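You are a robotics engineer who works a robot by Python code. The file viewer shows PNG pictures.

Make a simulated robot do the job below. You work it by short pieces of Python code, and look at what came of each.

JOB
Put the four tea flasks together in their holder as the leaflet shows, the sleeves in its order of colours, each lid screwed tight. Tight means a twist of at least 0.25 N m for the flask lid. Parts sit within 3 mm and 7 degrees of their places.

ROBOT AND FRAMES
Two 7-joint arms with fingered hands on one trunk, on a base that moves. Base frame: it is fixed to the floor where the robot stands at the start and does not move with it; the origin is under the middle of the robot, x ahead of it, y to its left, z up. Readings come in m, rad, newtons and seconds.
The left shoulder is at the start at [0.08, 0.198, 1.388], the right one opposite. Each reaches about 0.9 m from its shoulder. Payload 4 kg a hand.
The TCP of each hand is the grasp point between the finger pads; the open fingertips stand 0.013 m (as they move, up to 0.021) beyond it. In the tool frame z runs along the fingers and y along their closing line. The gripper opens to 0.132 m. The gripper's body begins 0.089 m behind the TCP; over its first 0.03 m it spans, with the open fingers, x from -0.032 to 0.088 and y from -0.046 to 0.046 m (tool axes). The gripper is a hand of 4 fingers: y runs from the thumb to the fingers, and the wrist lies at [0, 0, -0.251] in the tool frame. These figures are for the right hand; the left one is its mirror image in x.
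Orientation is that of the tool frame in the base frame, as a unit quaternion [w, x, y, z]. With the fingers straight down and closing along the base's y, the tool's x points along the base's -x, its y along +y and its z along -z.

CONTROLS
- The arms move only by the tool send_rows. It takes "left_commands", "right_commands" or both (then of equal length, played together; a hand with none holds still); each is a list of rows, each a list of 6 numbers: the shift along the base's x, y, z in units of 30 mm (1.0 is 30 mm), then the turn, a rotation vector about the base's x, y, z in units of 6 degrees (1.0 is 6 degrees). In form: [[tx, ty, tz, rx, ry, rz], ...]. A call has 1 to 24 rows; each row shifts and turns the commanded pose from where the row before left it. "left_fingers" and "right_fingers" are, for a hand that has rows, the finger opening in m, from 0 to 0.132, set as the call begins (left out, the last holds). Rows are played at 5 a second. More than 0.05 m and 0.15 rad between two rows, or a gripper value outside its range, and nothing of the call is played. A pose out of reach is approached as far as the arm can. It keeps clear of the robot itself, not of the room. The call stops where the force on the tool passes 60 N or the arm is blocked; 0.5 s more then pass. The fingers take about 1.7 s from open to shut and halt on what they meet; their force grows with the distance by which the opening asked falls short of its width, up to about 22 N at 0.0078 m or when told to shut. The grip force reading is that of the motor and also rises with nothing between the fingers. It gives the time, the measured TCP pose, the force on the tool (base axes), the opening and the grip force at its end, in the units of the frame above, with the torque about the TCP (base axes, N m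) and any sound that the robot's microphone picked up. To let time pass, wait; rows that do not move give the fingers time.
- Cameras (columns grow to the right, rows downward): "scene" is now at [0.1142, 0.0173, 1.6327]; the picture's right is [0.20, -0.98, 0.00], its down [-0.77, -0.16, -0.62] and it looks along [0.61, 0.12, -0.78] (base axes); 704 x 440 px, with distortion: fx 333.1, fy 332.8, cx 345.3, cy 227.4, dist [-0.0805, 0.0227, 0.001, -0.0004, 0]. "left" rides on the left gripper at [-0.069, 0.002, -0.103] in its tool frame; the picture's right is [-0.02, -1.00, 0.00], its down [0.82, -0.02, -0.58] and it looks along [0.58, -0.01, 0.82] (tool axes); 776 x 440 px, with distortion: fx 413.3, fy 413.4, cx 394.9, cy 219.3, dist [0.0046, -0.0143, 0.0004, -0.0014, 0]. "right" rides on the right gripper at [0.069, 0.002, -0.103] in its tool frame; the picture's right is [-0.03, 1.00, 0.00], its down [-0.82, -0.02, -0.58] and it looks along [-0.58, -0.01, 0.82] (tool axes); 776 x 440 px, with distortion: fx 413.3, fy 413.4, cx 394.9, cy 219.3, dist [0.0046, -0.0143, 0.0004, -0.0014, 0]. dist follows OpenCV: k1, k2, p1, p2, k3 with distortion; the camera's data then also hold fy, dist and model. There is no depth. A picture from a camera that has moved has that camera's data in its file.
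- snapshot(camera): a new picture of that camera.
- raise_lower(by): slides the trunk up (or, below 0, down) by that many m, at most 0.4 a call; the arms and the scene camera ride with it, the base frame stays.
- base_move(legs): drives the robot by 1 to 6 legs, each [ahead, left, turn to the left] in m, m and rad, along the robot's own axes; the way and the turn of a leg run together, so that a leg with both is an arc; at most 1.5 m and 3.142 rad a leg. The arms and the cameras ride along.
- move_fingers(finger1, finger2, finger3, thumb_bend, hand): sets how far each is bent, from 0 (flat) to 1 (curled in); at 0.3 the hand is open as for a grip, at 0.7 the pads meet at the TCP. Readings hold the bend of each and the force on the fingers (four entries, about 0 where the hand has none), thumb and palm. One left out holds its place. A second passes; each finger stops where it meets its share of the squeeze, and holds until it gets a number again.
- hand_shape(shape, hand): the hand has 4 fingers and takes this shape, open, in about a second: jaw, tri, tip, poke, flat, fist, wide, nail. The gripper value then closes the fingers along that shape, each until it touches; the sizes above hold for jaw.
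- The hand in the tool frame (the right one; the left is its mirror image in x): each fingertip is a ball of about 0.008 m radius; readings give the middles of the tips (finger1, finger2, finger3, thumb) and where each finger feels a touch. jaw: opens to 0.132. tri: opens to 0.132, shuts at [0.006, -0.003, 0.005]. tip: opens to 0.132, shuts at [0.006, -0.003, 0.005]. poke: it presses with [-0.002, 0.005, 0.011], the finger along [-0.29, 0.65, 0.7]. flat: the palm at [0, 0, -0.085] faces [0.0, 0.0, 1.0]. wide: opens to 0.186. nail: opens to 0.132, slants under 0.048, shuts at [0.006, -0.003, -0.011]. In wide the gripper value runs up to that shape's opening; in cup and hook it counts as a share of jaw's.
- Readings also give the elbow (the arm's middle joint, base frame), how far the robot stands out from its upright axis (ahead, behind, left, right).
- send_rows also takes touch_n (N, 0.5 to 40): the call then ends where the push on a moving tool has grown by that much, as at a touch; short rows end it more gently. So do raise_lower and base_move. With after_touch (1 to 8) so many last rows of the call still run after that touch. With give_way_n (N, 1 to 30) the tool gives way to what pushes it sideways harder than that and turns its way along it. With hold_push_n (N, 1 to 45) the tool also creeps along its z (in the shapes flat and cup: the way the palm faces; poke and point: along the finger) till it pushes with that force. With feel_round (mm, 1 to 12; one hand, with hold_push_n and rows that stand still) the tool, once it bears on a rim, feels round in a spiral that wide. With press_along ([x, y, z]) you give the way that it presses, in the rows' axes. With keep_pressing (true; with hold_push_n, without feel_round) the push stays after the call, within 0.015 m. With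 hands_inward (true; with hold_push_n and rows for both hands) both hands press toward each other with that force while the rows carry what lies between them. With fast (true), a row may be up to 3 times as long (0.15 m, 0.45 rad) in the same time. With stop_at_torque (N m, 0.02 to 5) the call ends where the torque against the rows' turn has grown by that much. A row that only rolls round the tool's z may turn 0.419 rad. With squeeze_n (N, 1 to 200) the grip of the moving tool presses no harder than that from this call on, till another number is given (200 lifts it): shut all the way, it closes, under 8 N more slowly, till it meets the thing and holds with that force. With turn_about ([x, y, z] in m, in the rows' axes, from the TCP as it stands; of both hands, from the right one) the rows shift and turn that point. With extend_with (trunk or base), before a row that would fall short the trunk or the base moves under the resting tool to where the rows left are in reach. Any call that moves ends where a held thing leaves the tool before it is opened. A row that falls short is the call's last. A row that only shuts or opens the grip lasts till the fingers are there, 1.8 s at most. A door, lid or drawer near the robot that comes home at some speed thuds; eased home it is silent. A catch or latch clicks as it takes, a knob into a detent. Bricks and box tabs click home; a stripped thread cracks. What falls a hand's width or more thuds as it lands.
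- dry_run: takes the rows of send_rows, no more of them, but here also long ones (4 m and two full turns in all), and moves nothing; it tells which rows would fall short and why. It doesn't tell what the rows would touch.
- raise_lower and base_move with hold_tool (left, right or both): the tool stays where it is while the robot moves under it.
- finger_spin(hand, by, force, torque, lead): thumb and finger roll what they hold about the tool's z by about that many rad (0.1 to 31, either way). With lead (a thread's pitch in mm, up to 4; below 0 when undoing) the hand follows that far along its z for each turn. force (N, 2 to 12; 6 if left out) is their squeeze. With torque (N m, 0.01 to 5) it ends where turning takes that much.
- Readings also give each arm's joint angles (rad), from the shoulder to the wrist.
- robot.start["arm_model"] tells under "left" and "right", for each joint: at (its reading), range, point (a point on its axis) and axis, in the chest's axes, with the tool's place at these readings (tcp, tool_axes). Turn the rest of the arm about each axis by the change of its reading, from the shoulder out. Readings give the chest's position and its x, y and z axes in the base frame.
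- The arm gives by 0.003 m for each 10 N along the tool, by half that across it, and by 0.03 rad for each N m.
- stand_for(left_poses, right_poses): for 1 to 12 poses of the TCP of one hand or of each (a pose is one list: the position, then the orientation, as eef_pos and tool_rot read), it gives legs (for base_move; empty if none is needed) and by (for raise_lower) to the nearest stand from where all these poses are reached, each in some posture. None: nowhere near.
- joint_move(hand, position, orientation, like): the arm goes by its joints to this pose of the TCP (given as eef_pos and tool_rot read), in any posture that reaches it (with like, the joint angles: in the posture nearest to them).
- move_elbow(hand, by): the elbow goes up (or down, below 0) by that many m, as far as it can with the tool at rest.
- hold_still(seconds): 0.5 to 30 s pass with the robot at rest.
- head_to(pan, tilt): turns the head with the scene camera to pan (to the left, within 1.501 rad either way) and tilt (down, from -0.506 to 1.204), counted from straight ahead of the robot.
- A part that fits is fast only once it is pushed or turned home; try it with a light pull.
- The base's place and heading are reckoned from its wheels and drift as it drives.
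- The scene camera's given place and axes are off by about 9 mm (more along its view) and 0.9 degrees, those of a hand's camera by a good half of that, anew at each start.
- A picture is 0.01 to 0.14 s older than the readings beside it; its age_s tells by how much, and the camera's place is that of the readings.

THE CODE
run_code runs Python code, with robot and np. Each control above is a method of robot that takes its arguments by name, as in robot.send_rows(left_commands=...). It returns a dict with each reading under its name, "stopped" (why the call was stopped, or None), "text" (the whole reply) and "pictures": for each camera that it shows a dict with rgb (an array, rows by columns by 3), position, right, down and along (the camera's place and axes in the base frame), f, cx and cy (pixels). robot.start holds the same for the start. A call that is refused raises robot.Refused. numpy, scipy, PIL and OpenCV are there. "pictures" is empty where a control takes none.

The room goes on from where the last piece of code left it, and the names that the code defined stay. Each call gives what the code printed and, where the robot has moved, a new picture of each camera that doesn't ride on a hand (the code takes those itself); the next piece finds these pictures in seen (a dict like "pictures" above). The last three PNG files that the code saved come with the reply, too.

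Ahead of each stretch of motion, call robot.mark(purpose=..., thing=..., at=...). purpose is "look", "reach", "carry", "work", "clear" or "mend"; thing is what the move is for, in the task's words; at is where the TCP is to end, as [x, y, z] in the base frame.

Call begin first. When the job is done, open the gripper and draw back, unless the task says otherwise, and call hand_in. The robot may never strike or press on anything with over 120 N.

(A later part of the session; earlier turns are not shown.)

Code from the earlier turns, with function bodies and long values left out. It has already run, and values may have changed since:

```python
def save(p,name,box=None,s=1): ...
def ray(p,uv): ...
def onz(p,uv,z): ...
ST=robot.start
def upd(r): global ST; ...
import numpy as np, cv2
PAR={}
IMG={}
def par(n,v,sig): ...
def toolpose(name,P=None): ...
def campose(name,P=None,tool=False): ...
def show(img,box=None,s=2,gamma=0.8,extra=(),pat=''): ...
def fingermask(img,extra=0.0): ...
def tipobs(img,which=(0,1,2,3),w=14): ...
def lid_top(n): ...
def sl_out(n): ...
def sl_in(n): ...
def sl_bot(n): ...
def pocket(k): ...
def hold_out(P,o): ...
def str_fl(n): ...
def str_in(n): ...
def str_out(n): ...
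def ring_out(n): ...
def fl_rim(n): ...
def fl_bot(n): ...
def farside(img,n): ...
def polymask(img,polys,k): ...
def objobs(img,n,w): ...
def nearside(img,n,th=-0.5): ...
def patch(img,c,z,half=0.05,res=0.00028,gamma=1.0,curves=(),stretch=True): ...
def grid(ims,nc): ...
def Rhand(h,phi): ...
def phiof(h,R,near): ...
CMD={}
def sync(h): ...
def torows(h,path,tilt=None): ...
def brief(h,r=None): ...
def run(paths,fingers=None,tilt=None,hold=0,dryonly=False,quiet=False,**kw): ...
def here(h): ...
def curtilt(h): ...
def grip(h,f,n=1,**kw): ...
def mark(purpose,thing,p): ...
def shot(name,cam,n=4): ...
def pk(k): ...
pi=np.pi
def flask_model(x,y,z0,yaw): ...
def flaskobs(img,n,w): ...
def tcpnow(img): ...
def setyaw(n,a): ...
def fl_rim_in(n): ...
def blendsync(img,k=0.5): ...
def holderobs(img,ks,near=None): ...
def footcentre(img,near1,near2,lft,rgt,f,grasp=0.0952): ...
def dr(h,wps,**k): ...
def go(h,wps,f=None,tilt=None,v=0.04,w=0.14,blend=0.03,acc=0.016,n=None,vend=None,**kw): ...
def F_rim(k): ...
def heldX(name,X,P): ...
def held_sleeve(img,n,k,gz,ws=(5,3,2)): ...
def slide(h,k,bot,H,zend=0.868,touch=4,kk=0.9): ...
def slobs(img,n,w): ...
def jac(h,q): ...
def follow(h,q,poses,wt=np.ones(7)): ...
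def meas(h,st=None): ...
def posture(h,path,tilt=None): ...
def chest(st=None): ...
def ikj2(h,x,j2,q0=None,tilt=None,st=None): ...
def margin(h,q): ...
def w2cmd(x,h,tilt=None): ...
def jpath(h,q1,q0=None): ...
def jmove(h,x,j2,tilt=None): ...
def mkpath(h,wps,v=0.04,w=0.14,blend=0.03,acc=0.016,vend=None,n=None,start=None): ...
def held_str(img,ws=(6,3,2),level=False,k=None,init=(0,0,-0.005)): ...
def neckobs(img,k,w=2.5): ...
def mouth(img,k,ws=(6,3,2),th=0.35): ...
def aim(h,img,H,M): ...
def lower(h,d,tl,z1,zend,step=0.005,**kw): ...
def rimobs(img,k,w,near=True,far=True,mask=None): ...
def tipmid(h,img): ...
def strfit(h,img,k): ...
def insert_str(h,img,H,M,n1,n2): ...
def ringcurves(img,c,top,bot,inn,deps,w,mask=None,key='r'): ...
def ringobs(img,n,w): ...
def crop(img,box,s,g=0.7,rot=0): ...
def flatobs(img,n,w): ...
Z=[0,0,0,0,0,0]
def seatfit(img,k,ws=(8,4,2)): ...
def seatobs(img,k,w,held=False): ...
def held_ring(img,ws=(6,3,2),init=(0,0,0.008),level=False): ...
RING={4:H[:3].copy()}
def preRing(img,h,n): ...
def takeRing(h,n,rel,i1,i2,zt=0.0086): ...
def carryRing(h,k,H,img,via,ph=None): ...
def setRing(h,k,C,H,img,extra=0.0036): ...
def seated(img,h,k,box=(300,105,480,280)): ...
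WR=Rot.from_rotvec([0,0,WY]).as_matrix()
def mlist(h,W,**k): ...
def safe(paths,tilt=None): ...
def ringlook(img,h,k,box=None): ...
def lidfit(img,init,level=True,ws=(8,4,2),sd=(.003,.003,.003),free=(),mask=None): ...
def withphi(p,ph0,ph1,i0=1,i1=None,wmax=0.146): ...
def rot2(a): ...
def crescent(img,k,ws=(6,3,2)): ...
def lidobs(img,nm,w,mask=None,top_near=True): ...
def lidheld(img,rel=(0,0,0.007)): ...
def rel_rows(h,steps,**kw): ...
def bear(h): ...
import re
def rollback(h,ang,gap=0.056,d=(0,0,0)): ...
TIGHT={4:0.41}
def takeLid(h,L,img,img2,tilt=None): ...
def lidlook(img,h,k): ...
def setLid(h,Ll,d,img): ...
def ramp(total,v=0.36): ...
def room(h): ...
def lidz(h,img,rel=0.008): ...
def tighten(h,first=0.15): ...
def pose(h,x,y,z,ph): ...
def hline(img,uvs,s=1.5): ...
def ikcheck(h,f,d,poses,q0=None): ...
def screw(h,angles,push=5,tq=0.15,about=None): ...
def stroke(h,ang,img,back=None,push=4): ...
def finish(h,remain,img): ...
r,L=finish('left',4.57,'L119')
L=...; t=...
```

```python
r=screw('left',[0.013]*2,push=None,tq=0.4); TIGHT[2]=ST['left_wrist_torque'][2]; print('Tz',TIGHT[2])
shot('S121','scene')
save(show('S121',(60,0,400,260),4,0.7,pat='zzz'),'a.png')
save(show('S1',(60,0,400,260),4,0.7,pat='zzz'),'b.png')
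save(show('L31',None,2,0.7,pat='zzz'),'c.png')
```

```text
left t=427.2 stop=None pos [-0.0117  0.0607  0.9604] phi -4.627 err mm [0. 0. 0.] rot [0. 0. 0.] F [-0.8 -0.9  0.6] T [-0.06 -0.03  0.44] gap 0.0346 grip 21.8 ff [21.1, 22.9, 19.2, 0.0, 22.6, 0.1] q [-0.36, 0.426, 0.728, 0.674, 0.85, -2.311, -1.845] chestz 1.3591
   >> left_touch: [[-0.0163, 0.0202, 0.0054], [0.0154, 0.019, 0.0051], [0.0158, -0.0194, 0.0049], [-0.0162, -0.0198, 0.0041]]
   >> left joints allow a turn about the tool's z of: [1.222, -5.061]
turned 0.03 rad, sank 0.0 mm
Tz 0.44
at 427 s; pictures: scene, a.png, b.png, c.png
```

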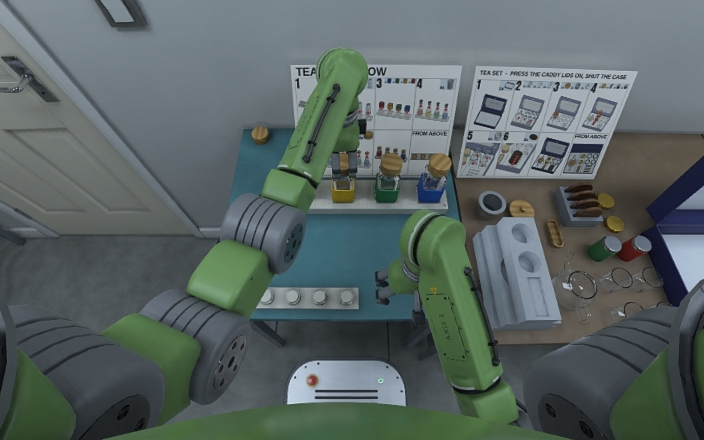

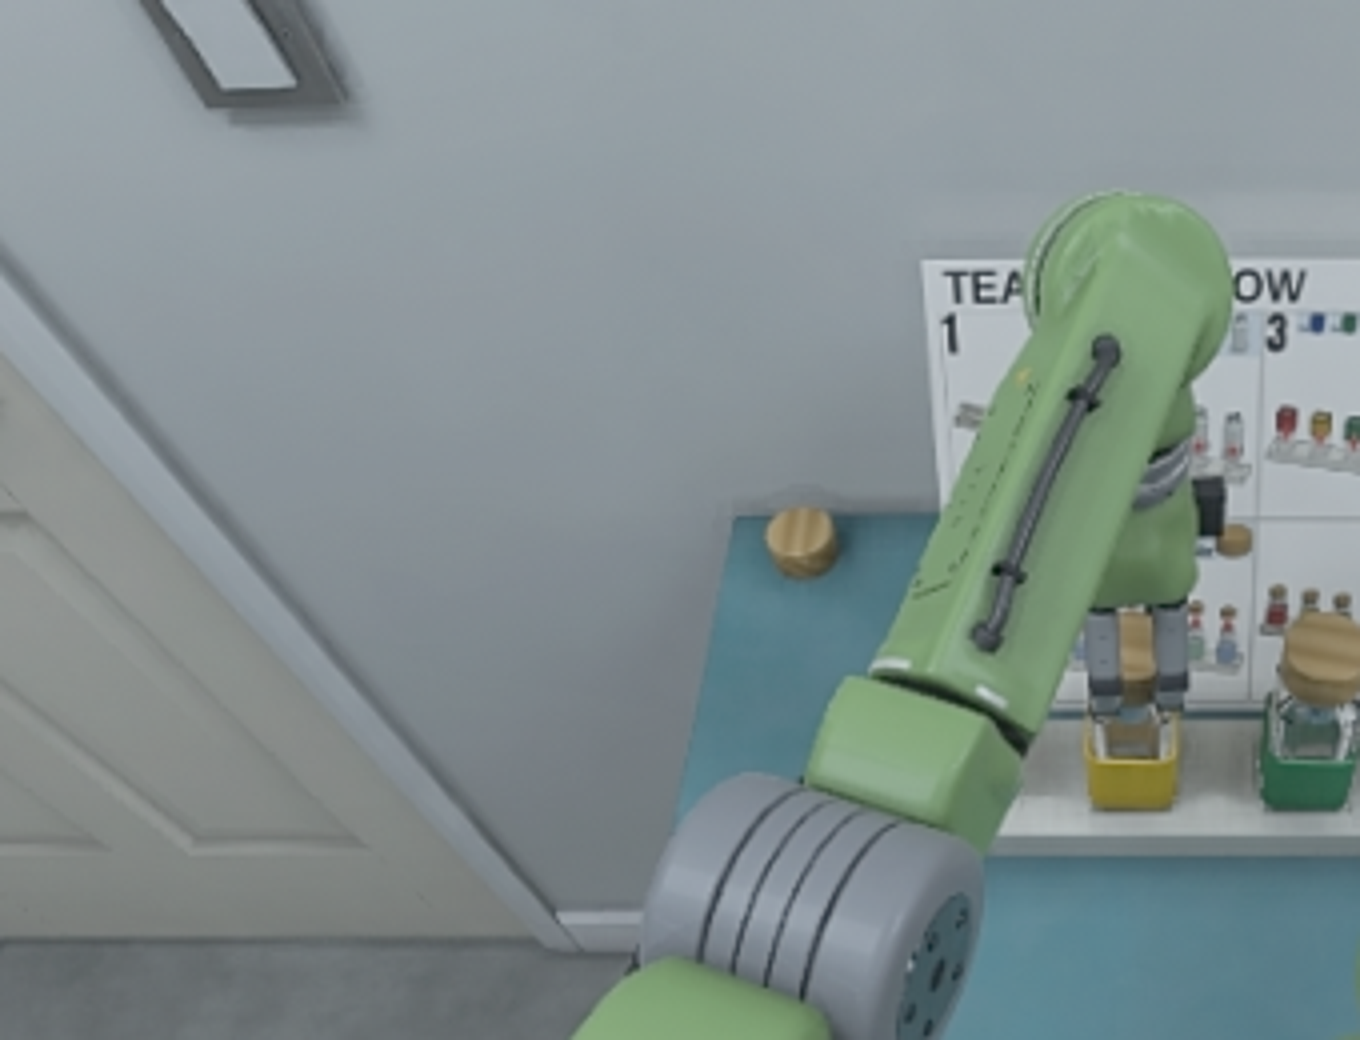

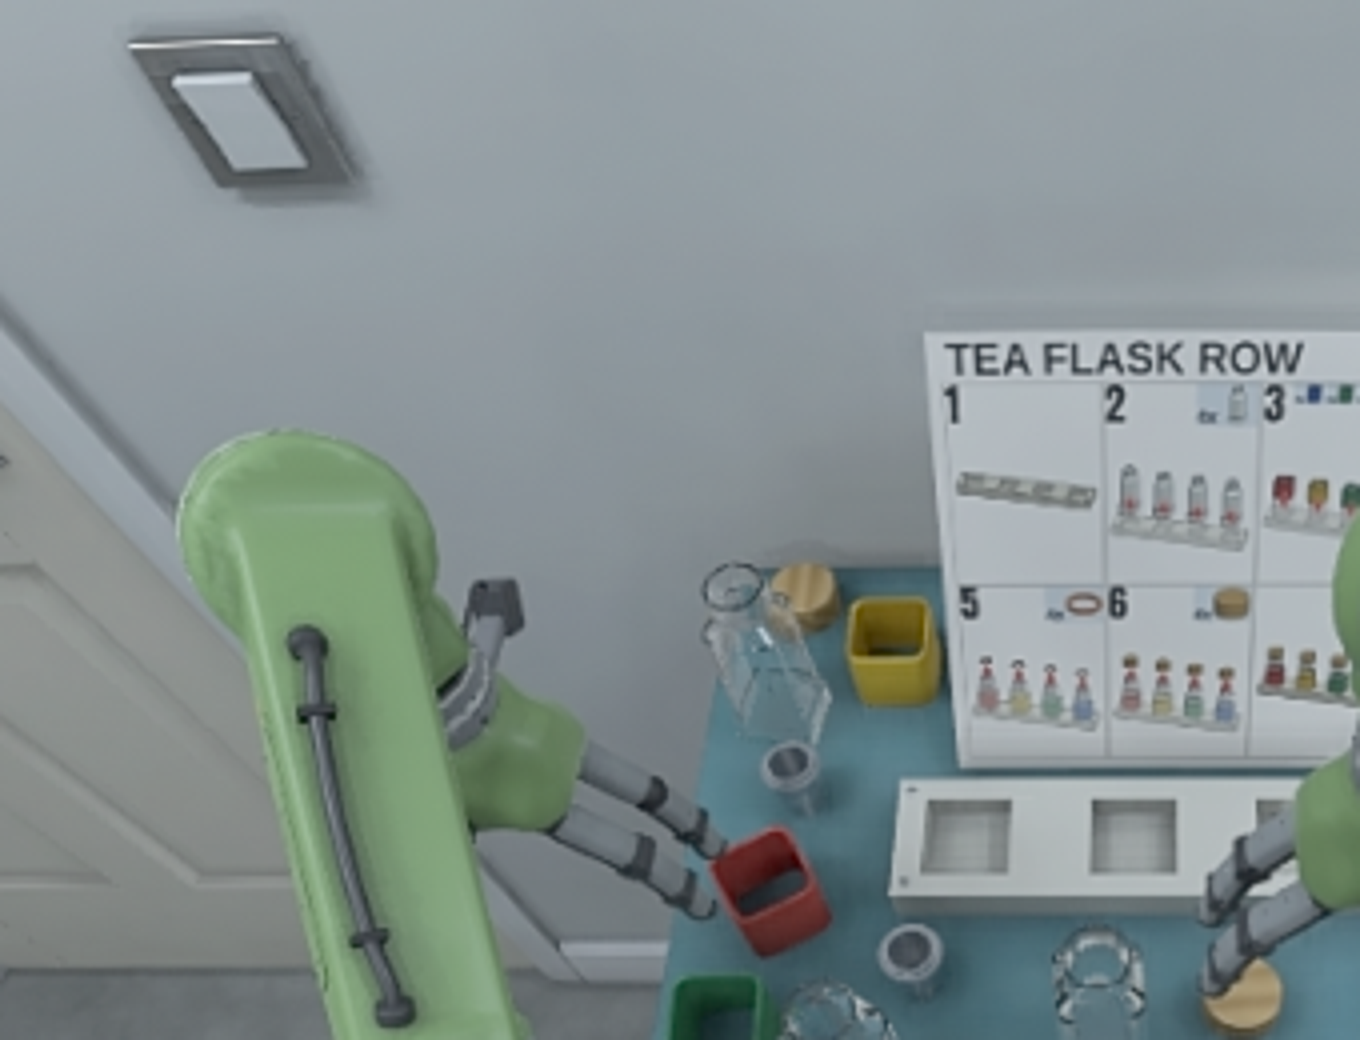

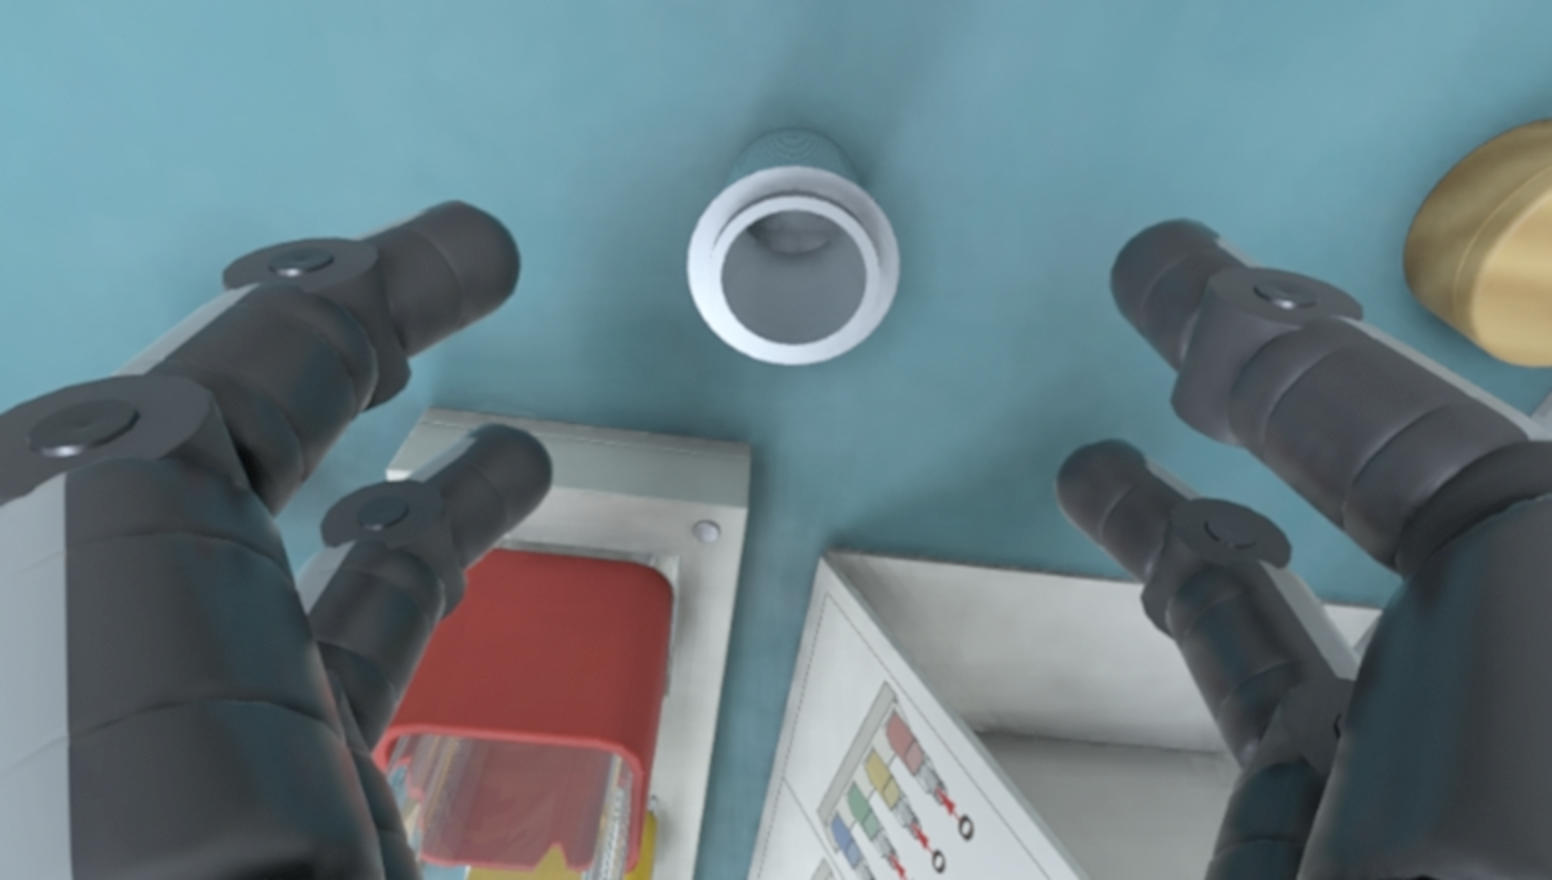

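```python
c=campose('S121'); Z4=lambda u,v:(60+u/4-0.5,v/4-0.5)
print('skirting foot',onz(c,Z4(610,950),0.0),'door foot',onz(c,Z4(300,938),0.0),'table back',onz(c,Z4(736,517),0.801),onz(c,Z4(900,514),0.801))
def tri(obs):
    A=np.zeros((3,3));b=np.zeros(3)
    for img,uv in obs:
        cc=campose(img); d=np.ravel(ray(cc,uv)); d=d/np.linalg.norm(d); M=np.eye(3)-np.outer(d,d); A+=M; b+=M@np.array(cc['position'])
    return np.linalg.solve(A,b)
save(show('S0',(225,15,285,65),16,0.7,pat='zzz'),'a.png')
print('switch BL',tri([('S121',Z4(207,107)),('S1',Z4(220,186)),('S0',(239.5,50))]),'BR',tri([('S121',Z4(345,101)),('S1',Z4(355,181)),('S0',(262,54.2))]))
w=meas('left')[0]+[0,0,0.251]; o=np.array(c['position'])
for uv in [(1125,190),(1070,205),(1200,215),(1230,280),(1025,280)]:
    d=np.ravel(ray(c,Z4(*uv))); d/=np.linalg.norm(d); v=w-o; perp=(o+d*(v@d))-w; print(uv,np.round(perp,3),round(np.linalg.norm(perp),3))
print([ (k,np.round(toolpose(k)[0],3)) for k,v in IMG.items() if v['cam']=='left' and toolpose(k)[0][0]>0.03])
```

```text
skirting foot [0.2506 0.7704 0.    ] door foot [0.2685 1.2114 0.    ] table back [0.2538 0.38   0.801 ] [0.2548 0.2482 0.801 ]
switch BL [0.2403 0.594  1.158 ] BR [0.2728 0.531  1.1383]
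(1125, 190) [0.023 0.    0.034] 0.041
(1070, 205) [0.019 0.023 0.029] 0.042
(1200, 215) [ 0.017 -0.031  0.026] 0.044
(1230, 280) [ 0.001 -0.044  0.006] 0.045
(1025, 280) [0.    0.043 0.007] 0.044
[('L11', array([0.109, 0.322, 0.974])), ('L12', array([0.108, 0.323, 0.895])), ('L21', array([0.149, 0.239, 0.898])), ('L22', array([0.149, 0.239, 0.848])), ('L31', array([0.038, 0.301, 0.895])), ('L36', array([0.035, 0.3  , 0.84 ]))]
at 427 s; pictures: a.png
```

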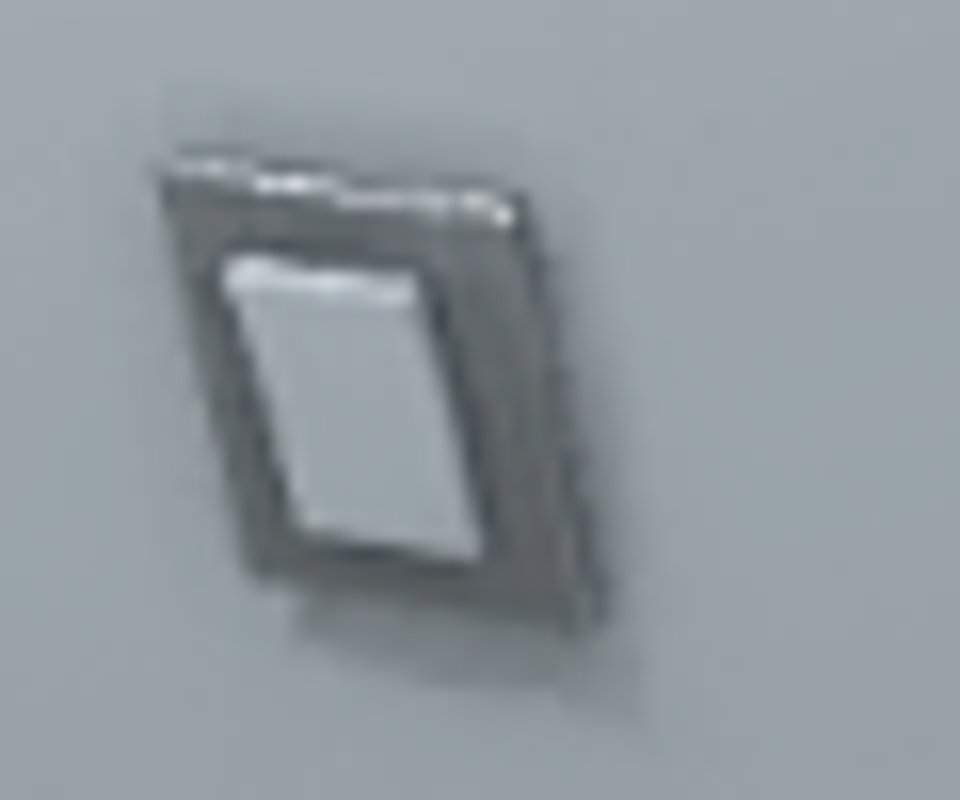

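```python
h0=here('left'); mark('clear','lid for flask 2',(h0[0],h0[1],1.005))
r=grip('left',0.062); sync('left'); h0=here('left'); l1=PAR['lid1']; TL=[0,-0.07,0]
W_=[(h0[0],h0[1],1.008,h0[3]),(-0.012,0.29,1.005,-3.55),(0.0,l1[1],0.885,-pi)]
mlist('left',W_,blend=[0.02,0.035])
mark('reach','lid for flask 1',(l1[0],l1[1],0.82))
r=go('left',W_,blend=[0.02,0.035],tilt=TL); print(curtilt('left'),meas('right')[0],ST['stands out'])
shot('L122','left'); save(show('L122',None,2,0.7,pat='zzz'),'a.png')
```

```text
left t=428.5 stop=None pos [-0.0124  0.0608  0.9605] phi -4.637 err mm [-0.6  0.1  0.1] rot [-0.002  0.001 -0.01 ] F [0.3 0.7 0.6] T [0.01 0.03 0.02] gap 0.0622 grip 0.1 ff [0.0, 0.0, 0.0, 0.1, 0.0, 0.0] q [-0.36, 0.428, 0.726, 0.675, 0.848, -2.313, -1.859] chestz 1.3591
   >> left_mean force: [-0.47, -0.73, -0.22]
   >> right_mean force: [-0.15, -0.02, -0.03]
   >> left joints allow a turn about the tool's z of: [1.222, -5.061]
n 20 min 0.1144 at [-0.012  0.263  1.005 -3.675] [0.02 0.22 1.12 0.58] end 0.1297 [ 0.13  0.31  0.76  0.57  0.67 -2.02 -1.03]
left t=433.6 stop=None pos [-0.0007  0.3178  0.8831] phi -3.150 err mm [-0.7  0.2 -1.9] rot [ 0.004 -0.002 -0.008] F [ 0.5 -0.7  0.2] T [ 0.04  0.03 -0.01] gap 0.0619 grip 0.0 ff [0.0, 0.0, 0.0, 0.0, 0.0, 0.0] q [0.127, 0.218, 0.803, 0.646, 0.641, -1.948, -1.072] chestz 1.3619
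   >> left joints allow a turn about the tool's z of: [1.92, -4.189]
[ 0.   -0.07  0.  ] [-0.3086 -0.0675  0.9146] [0.639, 0.275, 0.334, 0.308]
at 434 s; pictures: scene, a.png
```

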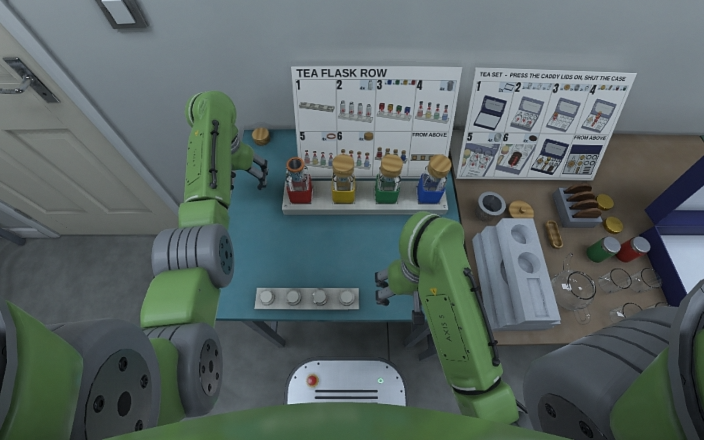

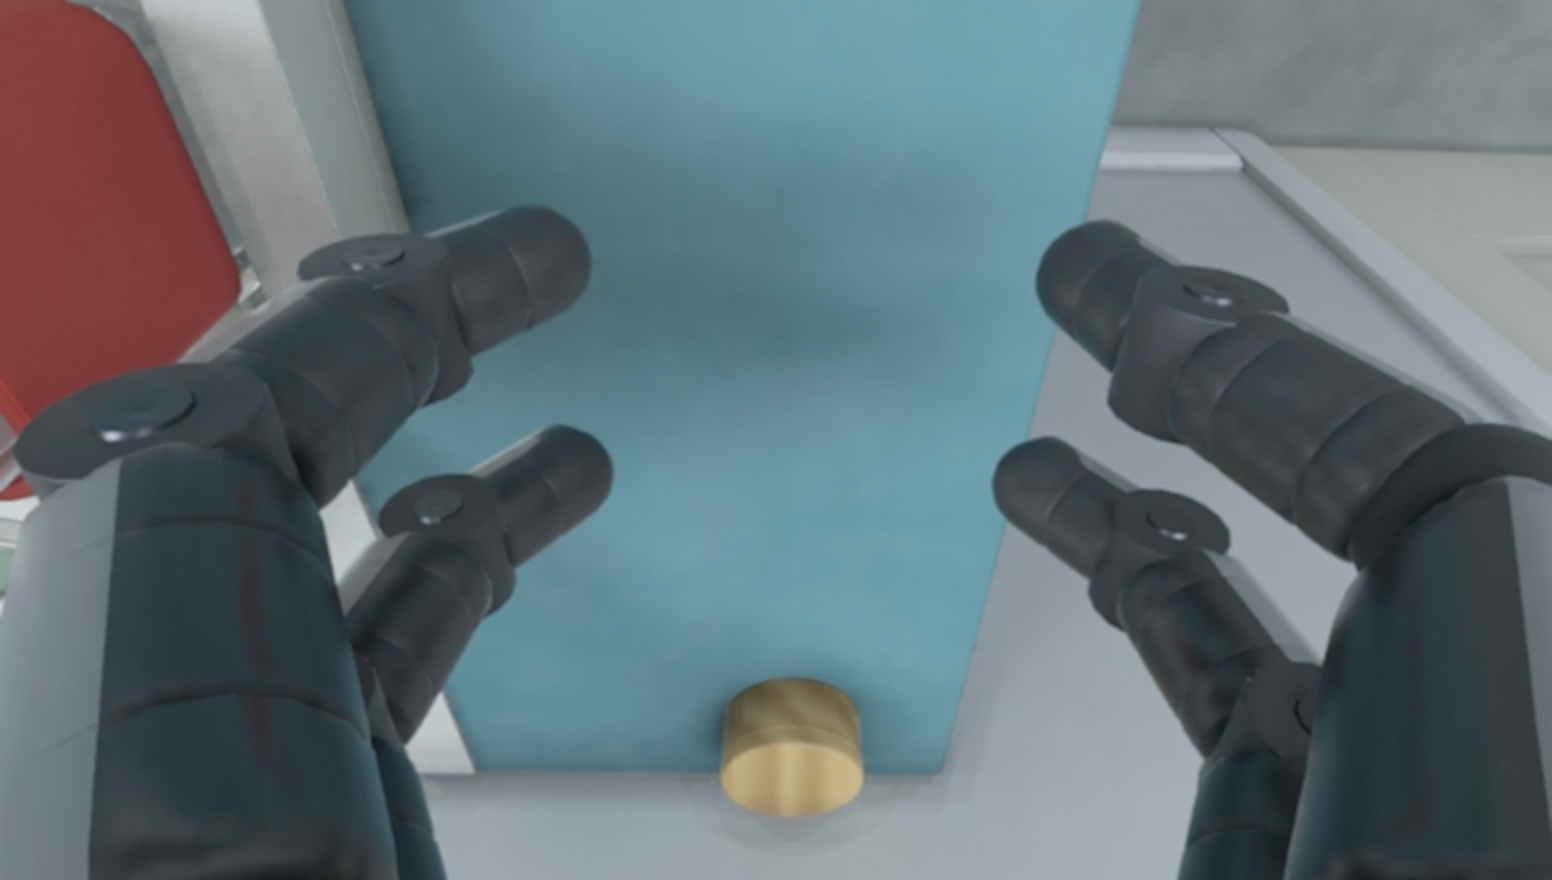

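```python
def xz(obs):
    A=[];b=[]
    for img,uv in obs:
        cc=campose(img); d=np.ravel(ray(cc,uv)); o=np.array(cc['position']); n=np.array([d[2],-d[0]]); A.append(n); b.append(n@o[[0,2]])
    return np.linalg.solve(A,b)
print('wall at skirting top',xz([('L122',(1150/2,169/2)),('S121',Z4(600,911))]),'foot',onz(campose('L122'),(1160/2,127/2),0.0),'table back',onz(campose('L122'),(900/2,773/2),0.801))
mark('reach','lid for flask 1',(0.17,l1[1],0.883))
r=upd(robot.base_move(legs=[[0.17,0.0,0.0]])); print(r['stopped'],ST['robot x, y, heading'],ST['stands out'])
par('s_4',np.zeros(3),np.array([.004,.003,.004])); STAND='4'
sync('left'); sync('right'); brief('left'); brief('right'); print(chest()[0])
shot('L123','left'); shot('R123','right'); shot('S123','scene')
L=lidfit('L123',[*PAR['lid1'],0.8265],sd=(.004,.004,.001),ws=(12,6,3,2))
save(show('L123',None,2,0.7,pat='L123:'),'a.png')
```

```text
wall at skirting top [0.2643 0.0881] foot [0.2474 0.7516 0.    ] table back [0.2522 0.3647 0.801 ]
None [0.4275, 0.1757, -0.16] [0.64, 0.275, 0.334, 0.308]
left t=435.9 stop=None pos [0.1722 0.3175 0.8816] phi -3.147 err mm [0. 0. 0.] rot [0. 0. 0.] F [-0.1 -0.3 -0.2] T [0.02 0.01 0.  ] gap 0.0619 grip 0.1 ff [0.0, 0.1, 0.0, 0.0, 0.0, 0.1] q [0.127, 0.216, 0.805, 0.648, 0.642, -1.948, -1.072] chestz 1.3623
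right t=435.9 stop=None pos [-0.1353 -0.0684  0.914 ] phi 3.148 err mm [0. 0. 0.] rot [0. 0. 0.] F [-0.6 -0.1 -0.2] T [0.03 0.02 0.03] gap 0.0624 grip 0.0 ff [0.0, 0.0, 0.0, 0.0, 0.0, 0.0] q [-0.34, -0.787, 0.859, 1.904, 2.073, 2.609, 0.836] chestz 1.3623
[-0.4245  0.0542  1.3623]
lid [0.2139 0.3193 0.8261 0.     0.     0.    ] sd [0.0002 0.0001 0.0004 0.0001 0.0001 0.0001] rel tcp [ 0.0411  0.0015 -0.0567]
L123:lt n=54 med=-0.00 rms=0.22 | L123:lb n=22 med=0.01 rms=0.19 | L123:ln n=15 med=0.10 rms=0.31 |
at 436 s; pictures: scene, a.png
```

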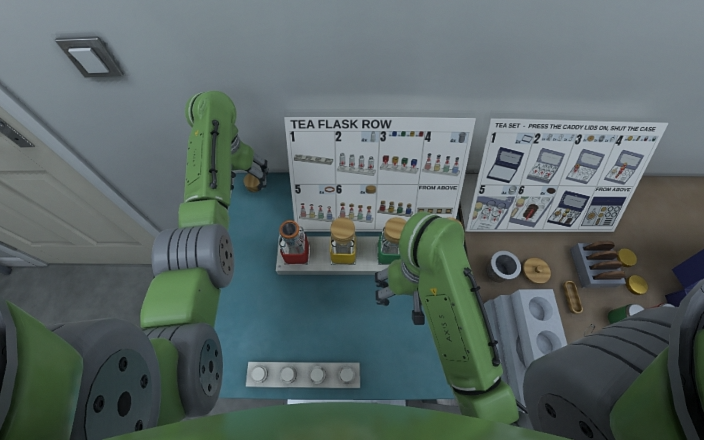

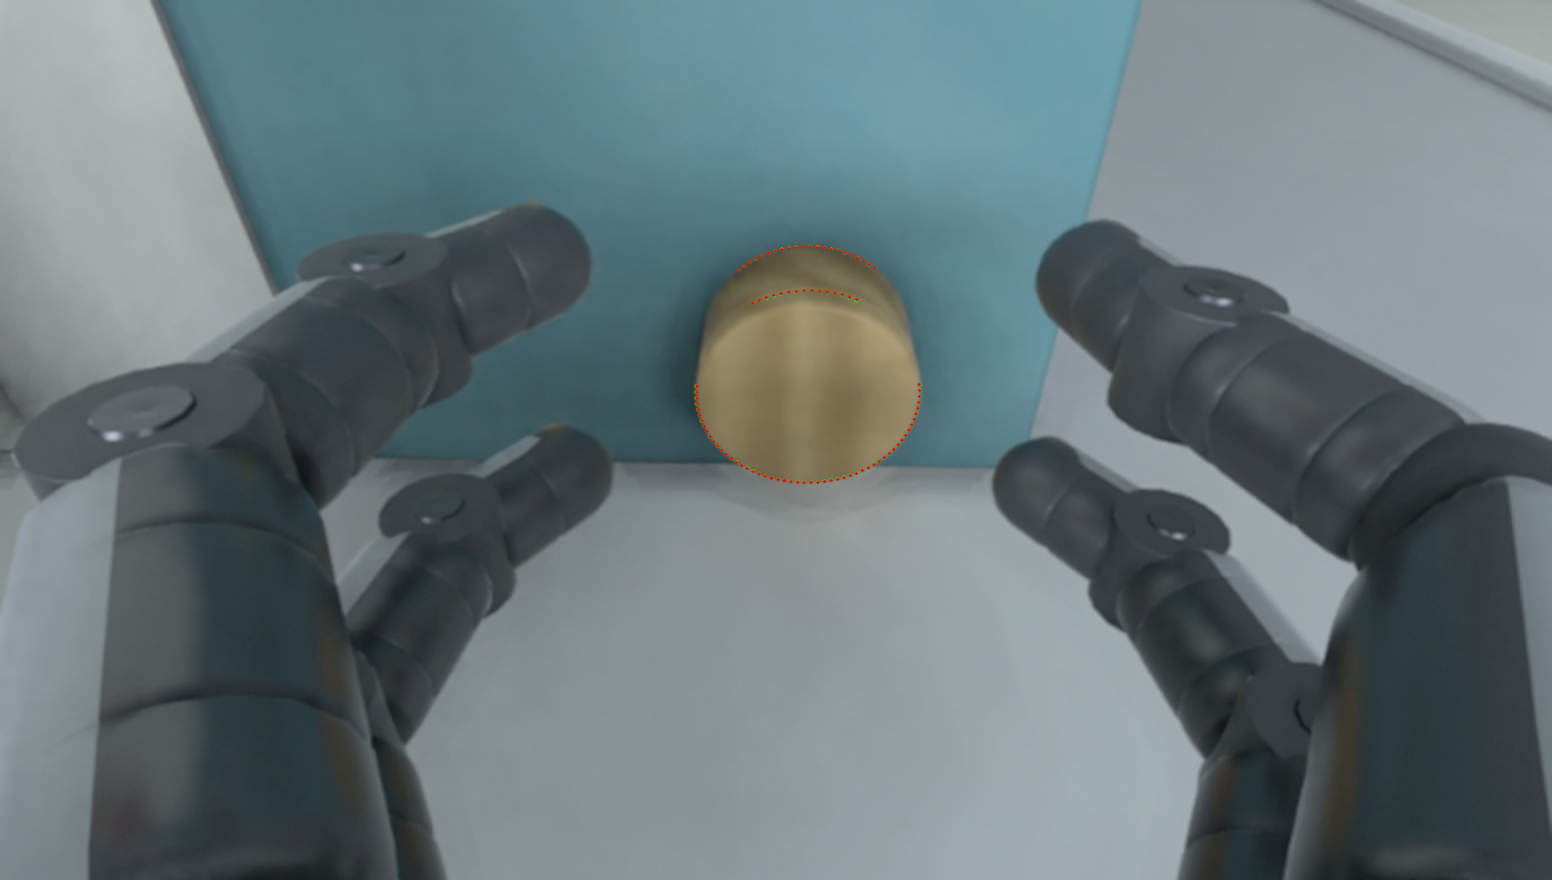

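```python
blendsync('L123',0.5); t=toolpose('L123')[0]; h0=here('left'); TL=[0,-0.10,0]
tg=h0[:3]+(L[:3]-t)+[-0.0006,0,-0.0066]
W_=[(tg[0]-0.005,tg[1],0.853,-pi),(*tg,-pi)]
r=go('left',W_,blend=0.02,v=0.018,tilt=TL,f=0.057); print(ST['stands out'][0]+chest()[0][0])
shot('L124','left'); t=toolpose('L124')[0]; L=lidfit('L124',t+[0,0,0.007],ws=(8,4,2))
save(show('L124',(230,0,570,300),3,0.7,pat='L124:'),'a.png')
```

```text
tcp [0.1728 0.3177 0.8829] dev mm [0.6 0.2 1.3]
left t=437.5 stop=None pos [0.212  0.319  0.8198] phi -3.143 err mm [-1.  -0.2  0.9] rot [-0.002  0.001 -0.002] F [ 0.6 -0.1  0.2] T [-0.01 -0.   -0.01] gap 0.056 grip 0.1 ff [0.0, 0.1, 0.0, 0.1, 0.1, 0.0] q [0.122, 0.527, 0.431, 0.457, 0.476, -1.567, -1.237] chestz 1.3661
   >> left joints allow a turn about the tool's z of: [1.745, -4.189]
0.2445932380315599
lid [ 0.2124  0.3191  0.8274  0.      0.     -0.    ] sd [0.0002 0.0001 0.0002 0.0001 0.0001 0.0001] rel tcp [-0.0001  0.0005  0.0076]
L124:lt n=55 med=0.01 rms=0.95 | L124:ln n=7 med=-0.09 rms=0.28 |
at 437 s; pictures: scene, a.png
```

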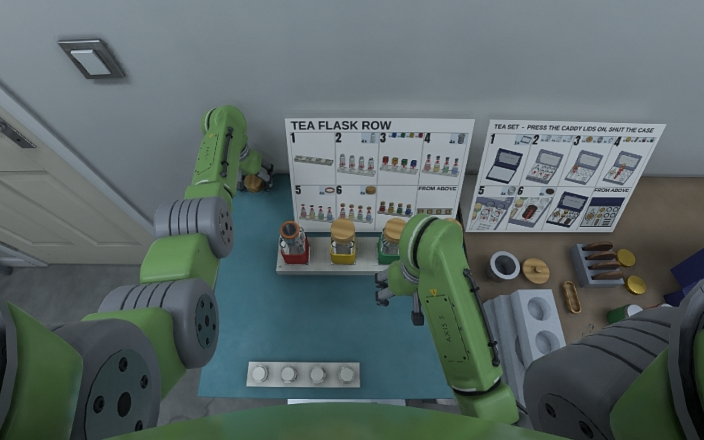

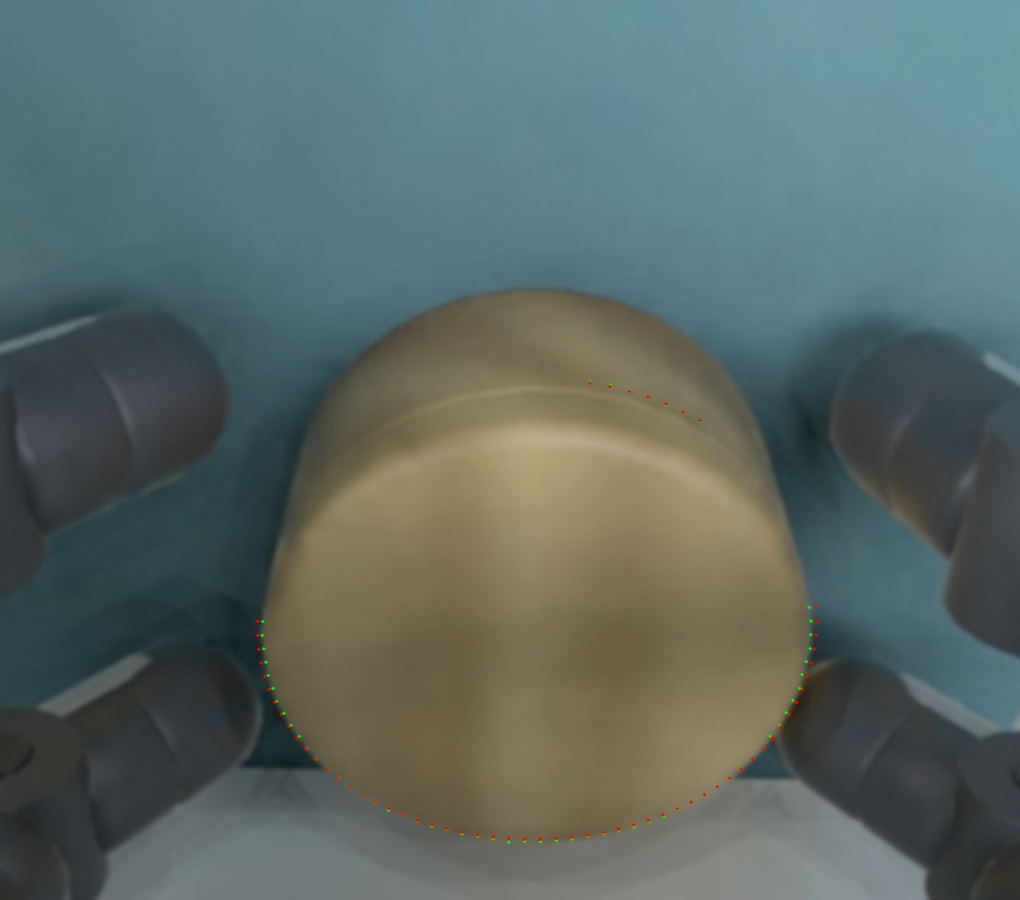

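```python
L=lidfit('L124',t+[0.0018,0.0005,0.0065],ws=(5,3,2)); d=L[:2]-t[:2]-[0.0005,0]; print(d)
h0=here('left')
r=run({'left':np.array([np.r_[h0[:2]+np.clip(d,-0.002,0.002)*0.7,h0[2:]]]*2)},{'left':0.0},{'left':TL})
if ST['left_grip_force']<18: upd(robot.send_rows(left_commands=[Z,Z])); brief('left')
shot('L125','left'); t=toolpose('L125')[0]; L=lidheld('L125',rel=(0.001,0.0005,0.007))
save(show('L125',(230,0,570,300),3,0.7,pat='L125:'),'a.png')
```

```text
lid [ 0.2146  0.3192  0.8257  0.      0.     -0.    ] sd [0.0001 0.0001 0.0002 0.0001 0.0001 0.0001] rel tcp [0.002  0.0006 0.0059]
L124:lt n=55 med=-0.06 rms=0.25 | L124:ln n=17 med=-0.25 rms=0.35 | L124:lb n=23 med=0.16 rms=0.21 | 
[0.0015 0.0006]
left t=438.3 stop=None pos [0.2131 0.319  0.8198] phi -3.143 err mm [-1.  -0.6  0.9] rot [-0.002  0.001 -0.002] F [-0.3  0.1  0.9] T [-0.01 -0.03  0.  ] gap 0.0374 grip 0.1 ff [0.0, 0.8, 0.0, 0.0, 0.9, 0.1] q [0.126, 0.536, 0.424, 0.454, 0.475, -1.562, -1.241] chestz 1.3661
   >> left_touch: [-, [0.0166, 0.022, 0.0057], -, [-0.0155, -0.0196, 0.0059]]
   >> left joints allow a turn about the tool's z of: [1.745, -4.189]
left t=439.2 stop=None pos [0.2132 0.3189 0.8196] phi -3.143 err mm [-0.9 -0.7  0.7] rot [-0.002  0.001 -0.002] F [ 0.1 -0.1 -0.3] T [ 0.   -0.02 -0.01] gap 0.0317 grip 21.5 ff [18.5, 21.2, 22.7, 0.0, 20.8, 0.0] q [0.124, 0.536, 0.424, 0.454, 0.475, -1.562, -1.241] chestz 1.3661
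   >> left_mean force: [0.14, 0.14, 0.32]
   >> left_touch: [[-0.0166, 0.0192, 0.0054], [0.0167, 0.0218, 0.0038], [0.0159, -0.0202, 0.0039], [-0.0169, -0.0173, 0.0043]]
   >> right_mean force: [0.05, 0.13, -0.01]
   >> left joints allow a turn about the tool's z of: [1.745, -4.189]
lid [ 0.2152  0.3186  0.8266  0.      0.     -0.    ] sd [0.0001 0.0001 0.0002 0.0001 0.0001 0.0001] rel tcp [ 0.0018 -0.0008  0.0072]
L125:lt n=54 med=-0.11 rms=0.35 | L125:lb n=21 med=0.83 rms=1.07 | L125:ln n=16 med=-0.80 rms=0.83 | 
lid [ 0.2153  0.3186  0.8262  0.      0.0074 -0.0192] sd [0.0001 0.0001 0.0002 0.0001 0.0074 0.0031] rel tcp [ 0.0019 -0.0009  0.0068]
L125:lt n=54 med=-0.02 rms=0.18 | L125:lb n=21 med=0.04 rms=0.22 | L125:ln n=15 med=-0.03 rms=0.19 |
at 439 s; pictures: scene, a.png
```

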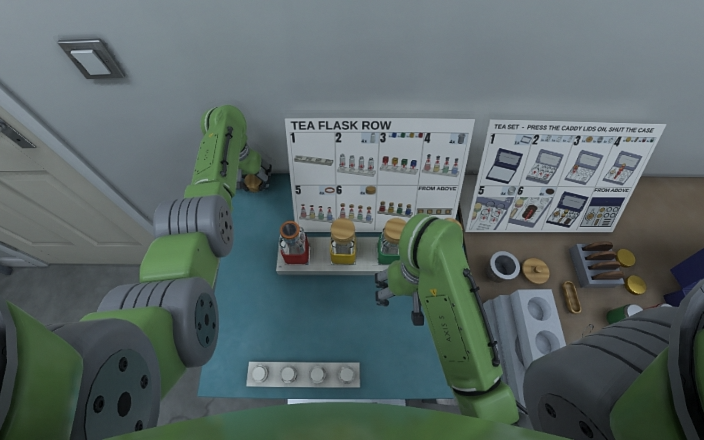

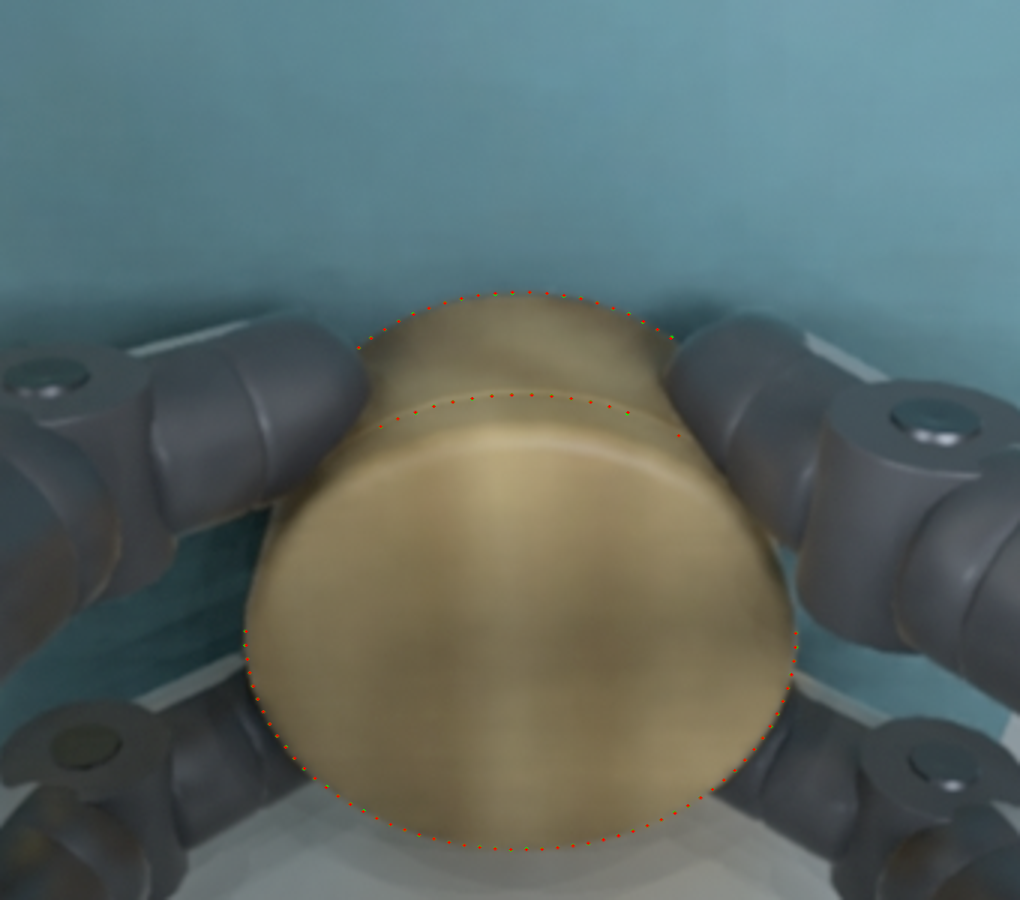

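```python
off=L[:3]-t; blendsync('L125',0.5); h0=here('left'); T=(PAR['F1']+RING[1][:2])/2-off[:2]+[0,0.0005]
W_=[(h0[0]-0.008,h0[1],0.86,-pi),(0.06,0.30,1.010,-pi),(T[0],T[1],1.006,-pi)]
mlist('left',W_,blend=[0.025,0.05])
mark('carry','lid for flask 1',(T[0],T[1],0.972))
r=go('left',W_,blend=[0.025,0.05],tilt=TL)
shot('L126','left'); t=toolpose('L126')[0]; print(t)
nm='LID_L126'; L=lidfit('L126',t+off,level=False,ws=(4,3,2,2)); Cr=crescent('L126',1)
print('to ring',(Cr[:2]-L[:2])*1e3,'to flask (abs)',(PAR['F1']-L[:2])*1e3)
save(show('L126',(270,0,530,290),4,0.7,pat='L126:'),'a.png')
```

```text
tcp [0.2134 0.3194 0.8194] dev mm [-0.7 -0.2  0.5]
n 15 min -0.0107 at [-0.014  0.176  1.006 -3.142] [-0.22 -0.69  1.63  1.06] end -0.0107 [-0.22 -0.69  1.63  1.06  1.11 -2.65 -0.24]
left t=442.8 stop=None pos [-0.0154  0.1754  1.0075] phi -3.143 err mm [-0.9 -1.   1.5] rot [ 0.    -0.    -0.001] F [-0.7 -0.3 -0.4] T [-0.03  0.01  0.03] gap 0.0312 grip 17.4 ff [19.6, 22.2, 26.5, 0.1, 23.1, 0.0] q [-0.241, -0.824, 1.642, 1.18, 0.918, -2.445, -0.398] chestz 1.3658
   >> left_touch: [[-0.0162, 0.0178, 0.0045], [0.0164, 0.0221, 0.0042], [0.0161, -0.021, 0.0036], [-0.0157, -0.0176, 0.0046]]
   >> left joints allow a turn about the tool's z of: [2.967, -3.316]
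[-0.0151  0.1761  1.0071]
lid [-0.0131  0.1756  1.014   0.      0.0061 -0.0241] sd [0.0001 0.0001 0.0002 0.0001 0.0081 0.0033] rel tcp [ 0.002  -0.0006  0.0068]
L126:lt n=54 med=0.04 rms=0.25 | L126:lb n=21 med=-0.02 rms=0.77 | L126:ln n=14 med=-0.01 rms=0.21 | 
ring [-0.0115  0.1752  0.9607] [0.0002 0.0002 0.0006] vs stored [1.4019 0.8014]
L126:cr n=36 med=0.01 rms=0.17 | 
to ring [ 1.5636 -0.338 ] to flask (abs) [0.791  0.1045]
at 443 s; pictures: scene, a.png
```

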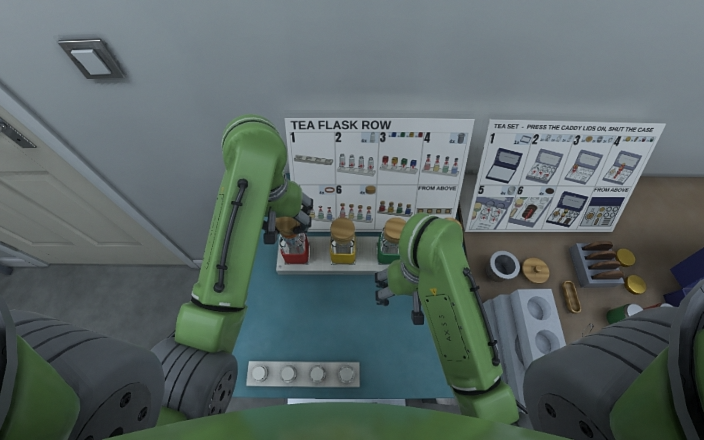

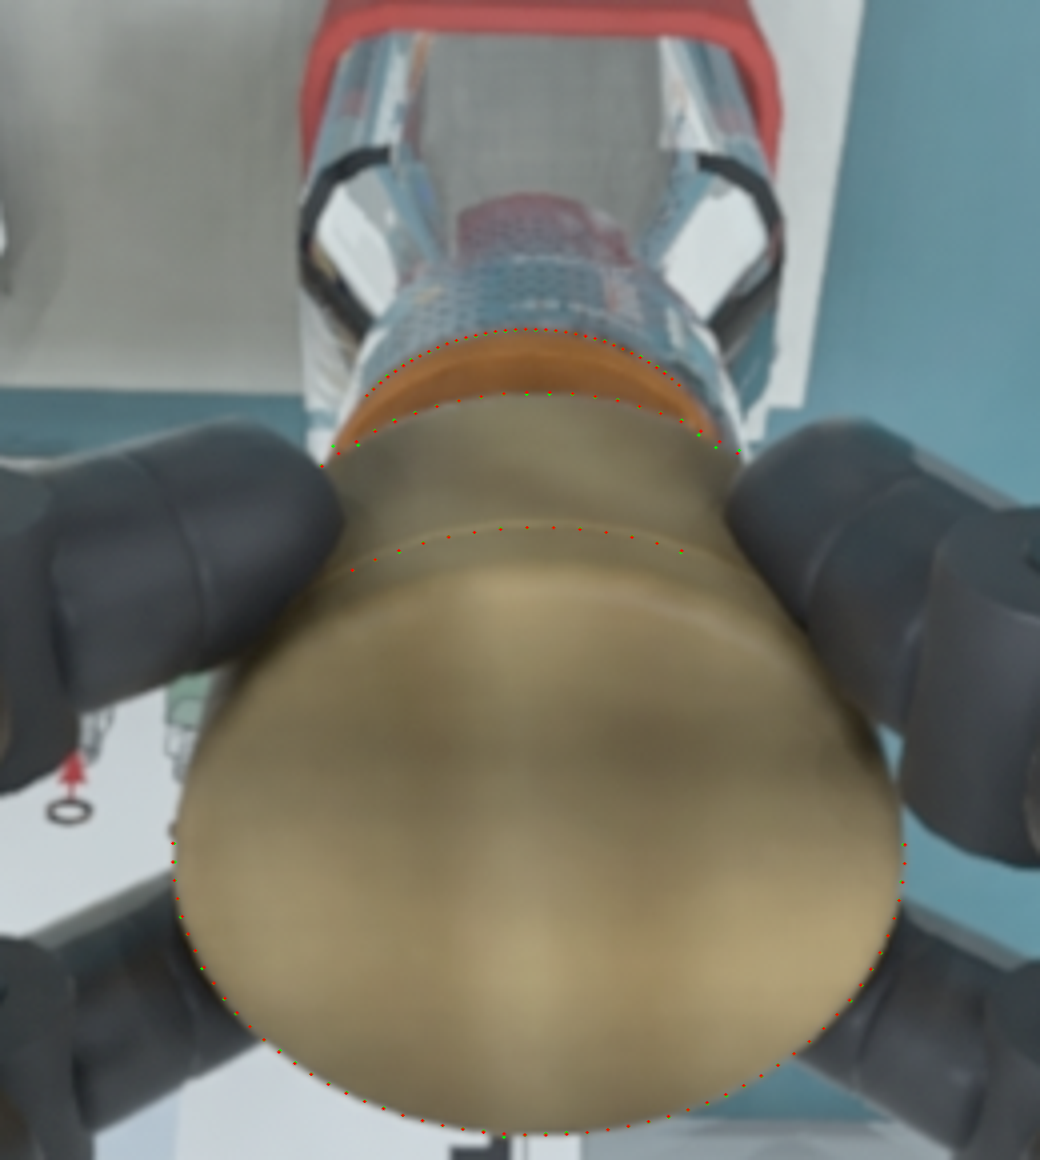

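```python
Lb=lidfit('L124',PAR['LID_L124'][:3].copy(),level=False,ws=(2,2)).copy(); tl_l=L[4:]-Lb[4:]; print('bias',Lb[4:],'lid tilt',tl_l)
tl=curtilt('left')+[-tl_l[0]*0.7,-tl_l[1]*0.9,0]; tl[2]=0; print(tl)
h0=here('left'); Ll=L.copy(); dz=lambda ztop:h0[2]+ztop-Ll[2]
r=lower('left',np.array([0.0017,0.0003]),tl,dz(0.9965),dz(0.9765),step=0.004,touch_n=5)
shot('L127','left'); t=toolpose('L127')[0]; L=lidfit('L127',t+off,level=False,ws=(4,3,2,2)); print(room('left'))
save(show('L127',(270,0,530,290),3,0.7,pat='L127:'),'a.png')
```

```text
lid [ 0.2146  0.3191  0.8257  0.      0.004  -0.0034] sd [0.0001 0.0001 0.0002 0.0001 0.0071 0.0031] rel tcp [0.002  0.0006 0.0059]
L124:lt n=55 med=-0.00 rms=0.25 | L124:ln n=17 med=-0.02 rms=0.29 | L124:lb n=22 med=0.03 rms=0.13 | 
bias [ 0.004  -0.0034] lid tilt [ 0.0021 -0.0207]
[-0.0015 -0.0814  0.    ]
left t=445.0 stop=stopped in row 8 (left hand): the force on the tool changed by as much as was asked; the commanded pose now lies on the row's line, as far along as the tool got pos [-0.0134  0.1759  0.9827] phi -3.143 err mm [-0.6 -0.8 14.2] rot [-0.     0.003 -0.001] F [-0.6 -0.2 -0.8] T [0.02 0.01 0.07] gap 0.031 grip 19.8 ff [17.2, 21.9, 26.0, 0.1, 24.2, 0.0] q [-0.236, -0.782, 1.576, 1.157, 0.887, -2.393, -0.44] chestz 1.3657
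   >> left_touch: [[-0.0163, 0.0182, 0.0044], [0.0171, 0.0209, 0.0039], [0.0163, -0.0217, 0.0041], [-0.0158, -0.0164, 0.0049]]
   >> left joints allow a turn about the tool's z of: [2.967, -3.491]
   >> stopped in row 8 (left hand): the force on the tool changed by as much as was asked; the commanded pose now lies on the row's line, as far along as the tool got
lid [-0.0108  0.1762  0.989   0.     -0.0008 -0.0224] sd [0.0001 0.0001 0.0002 0.0001 0.008  0.0033] rel tcp [ 0.0024 -0.0002  0.0065]
L127:lt n=53 med=-0.01 rms=0.29 | L127:lb n=21 med=0.10 rms=0.71 | L127:ln n=15 med=-0.06 rms=0.20 | 
(2.967, 3.491)
at 445 s; pictures: scene, a.png
```

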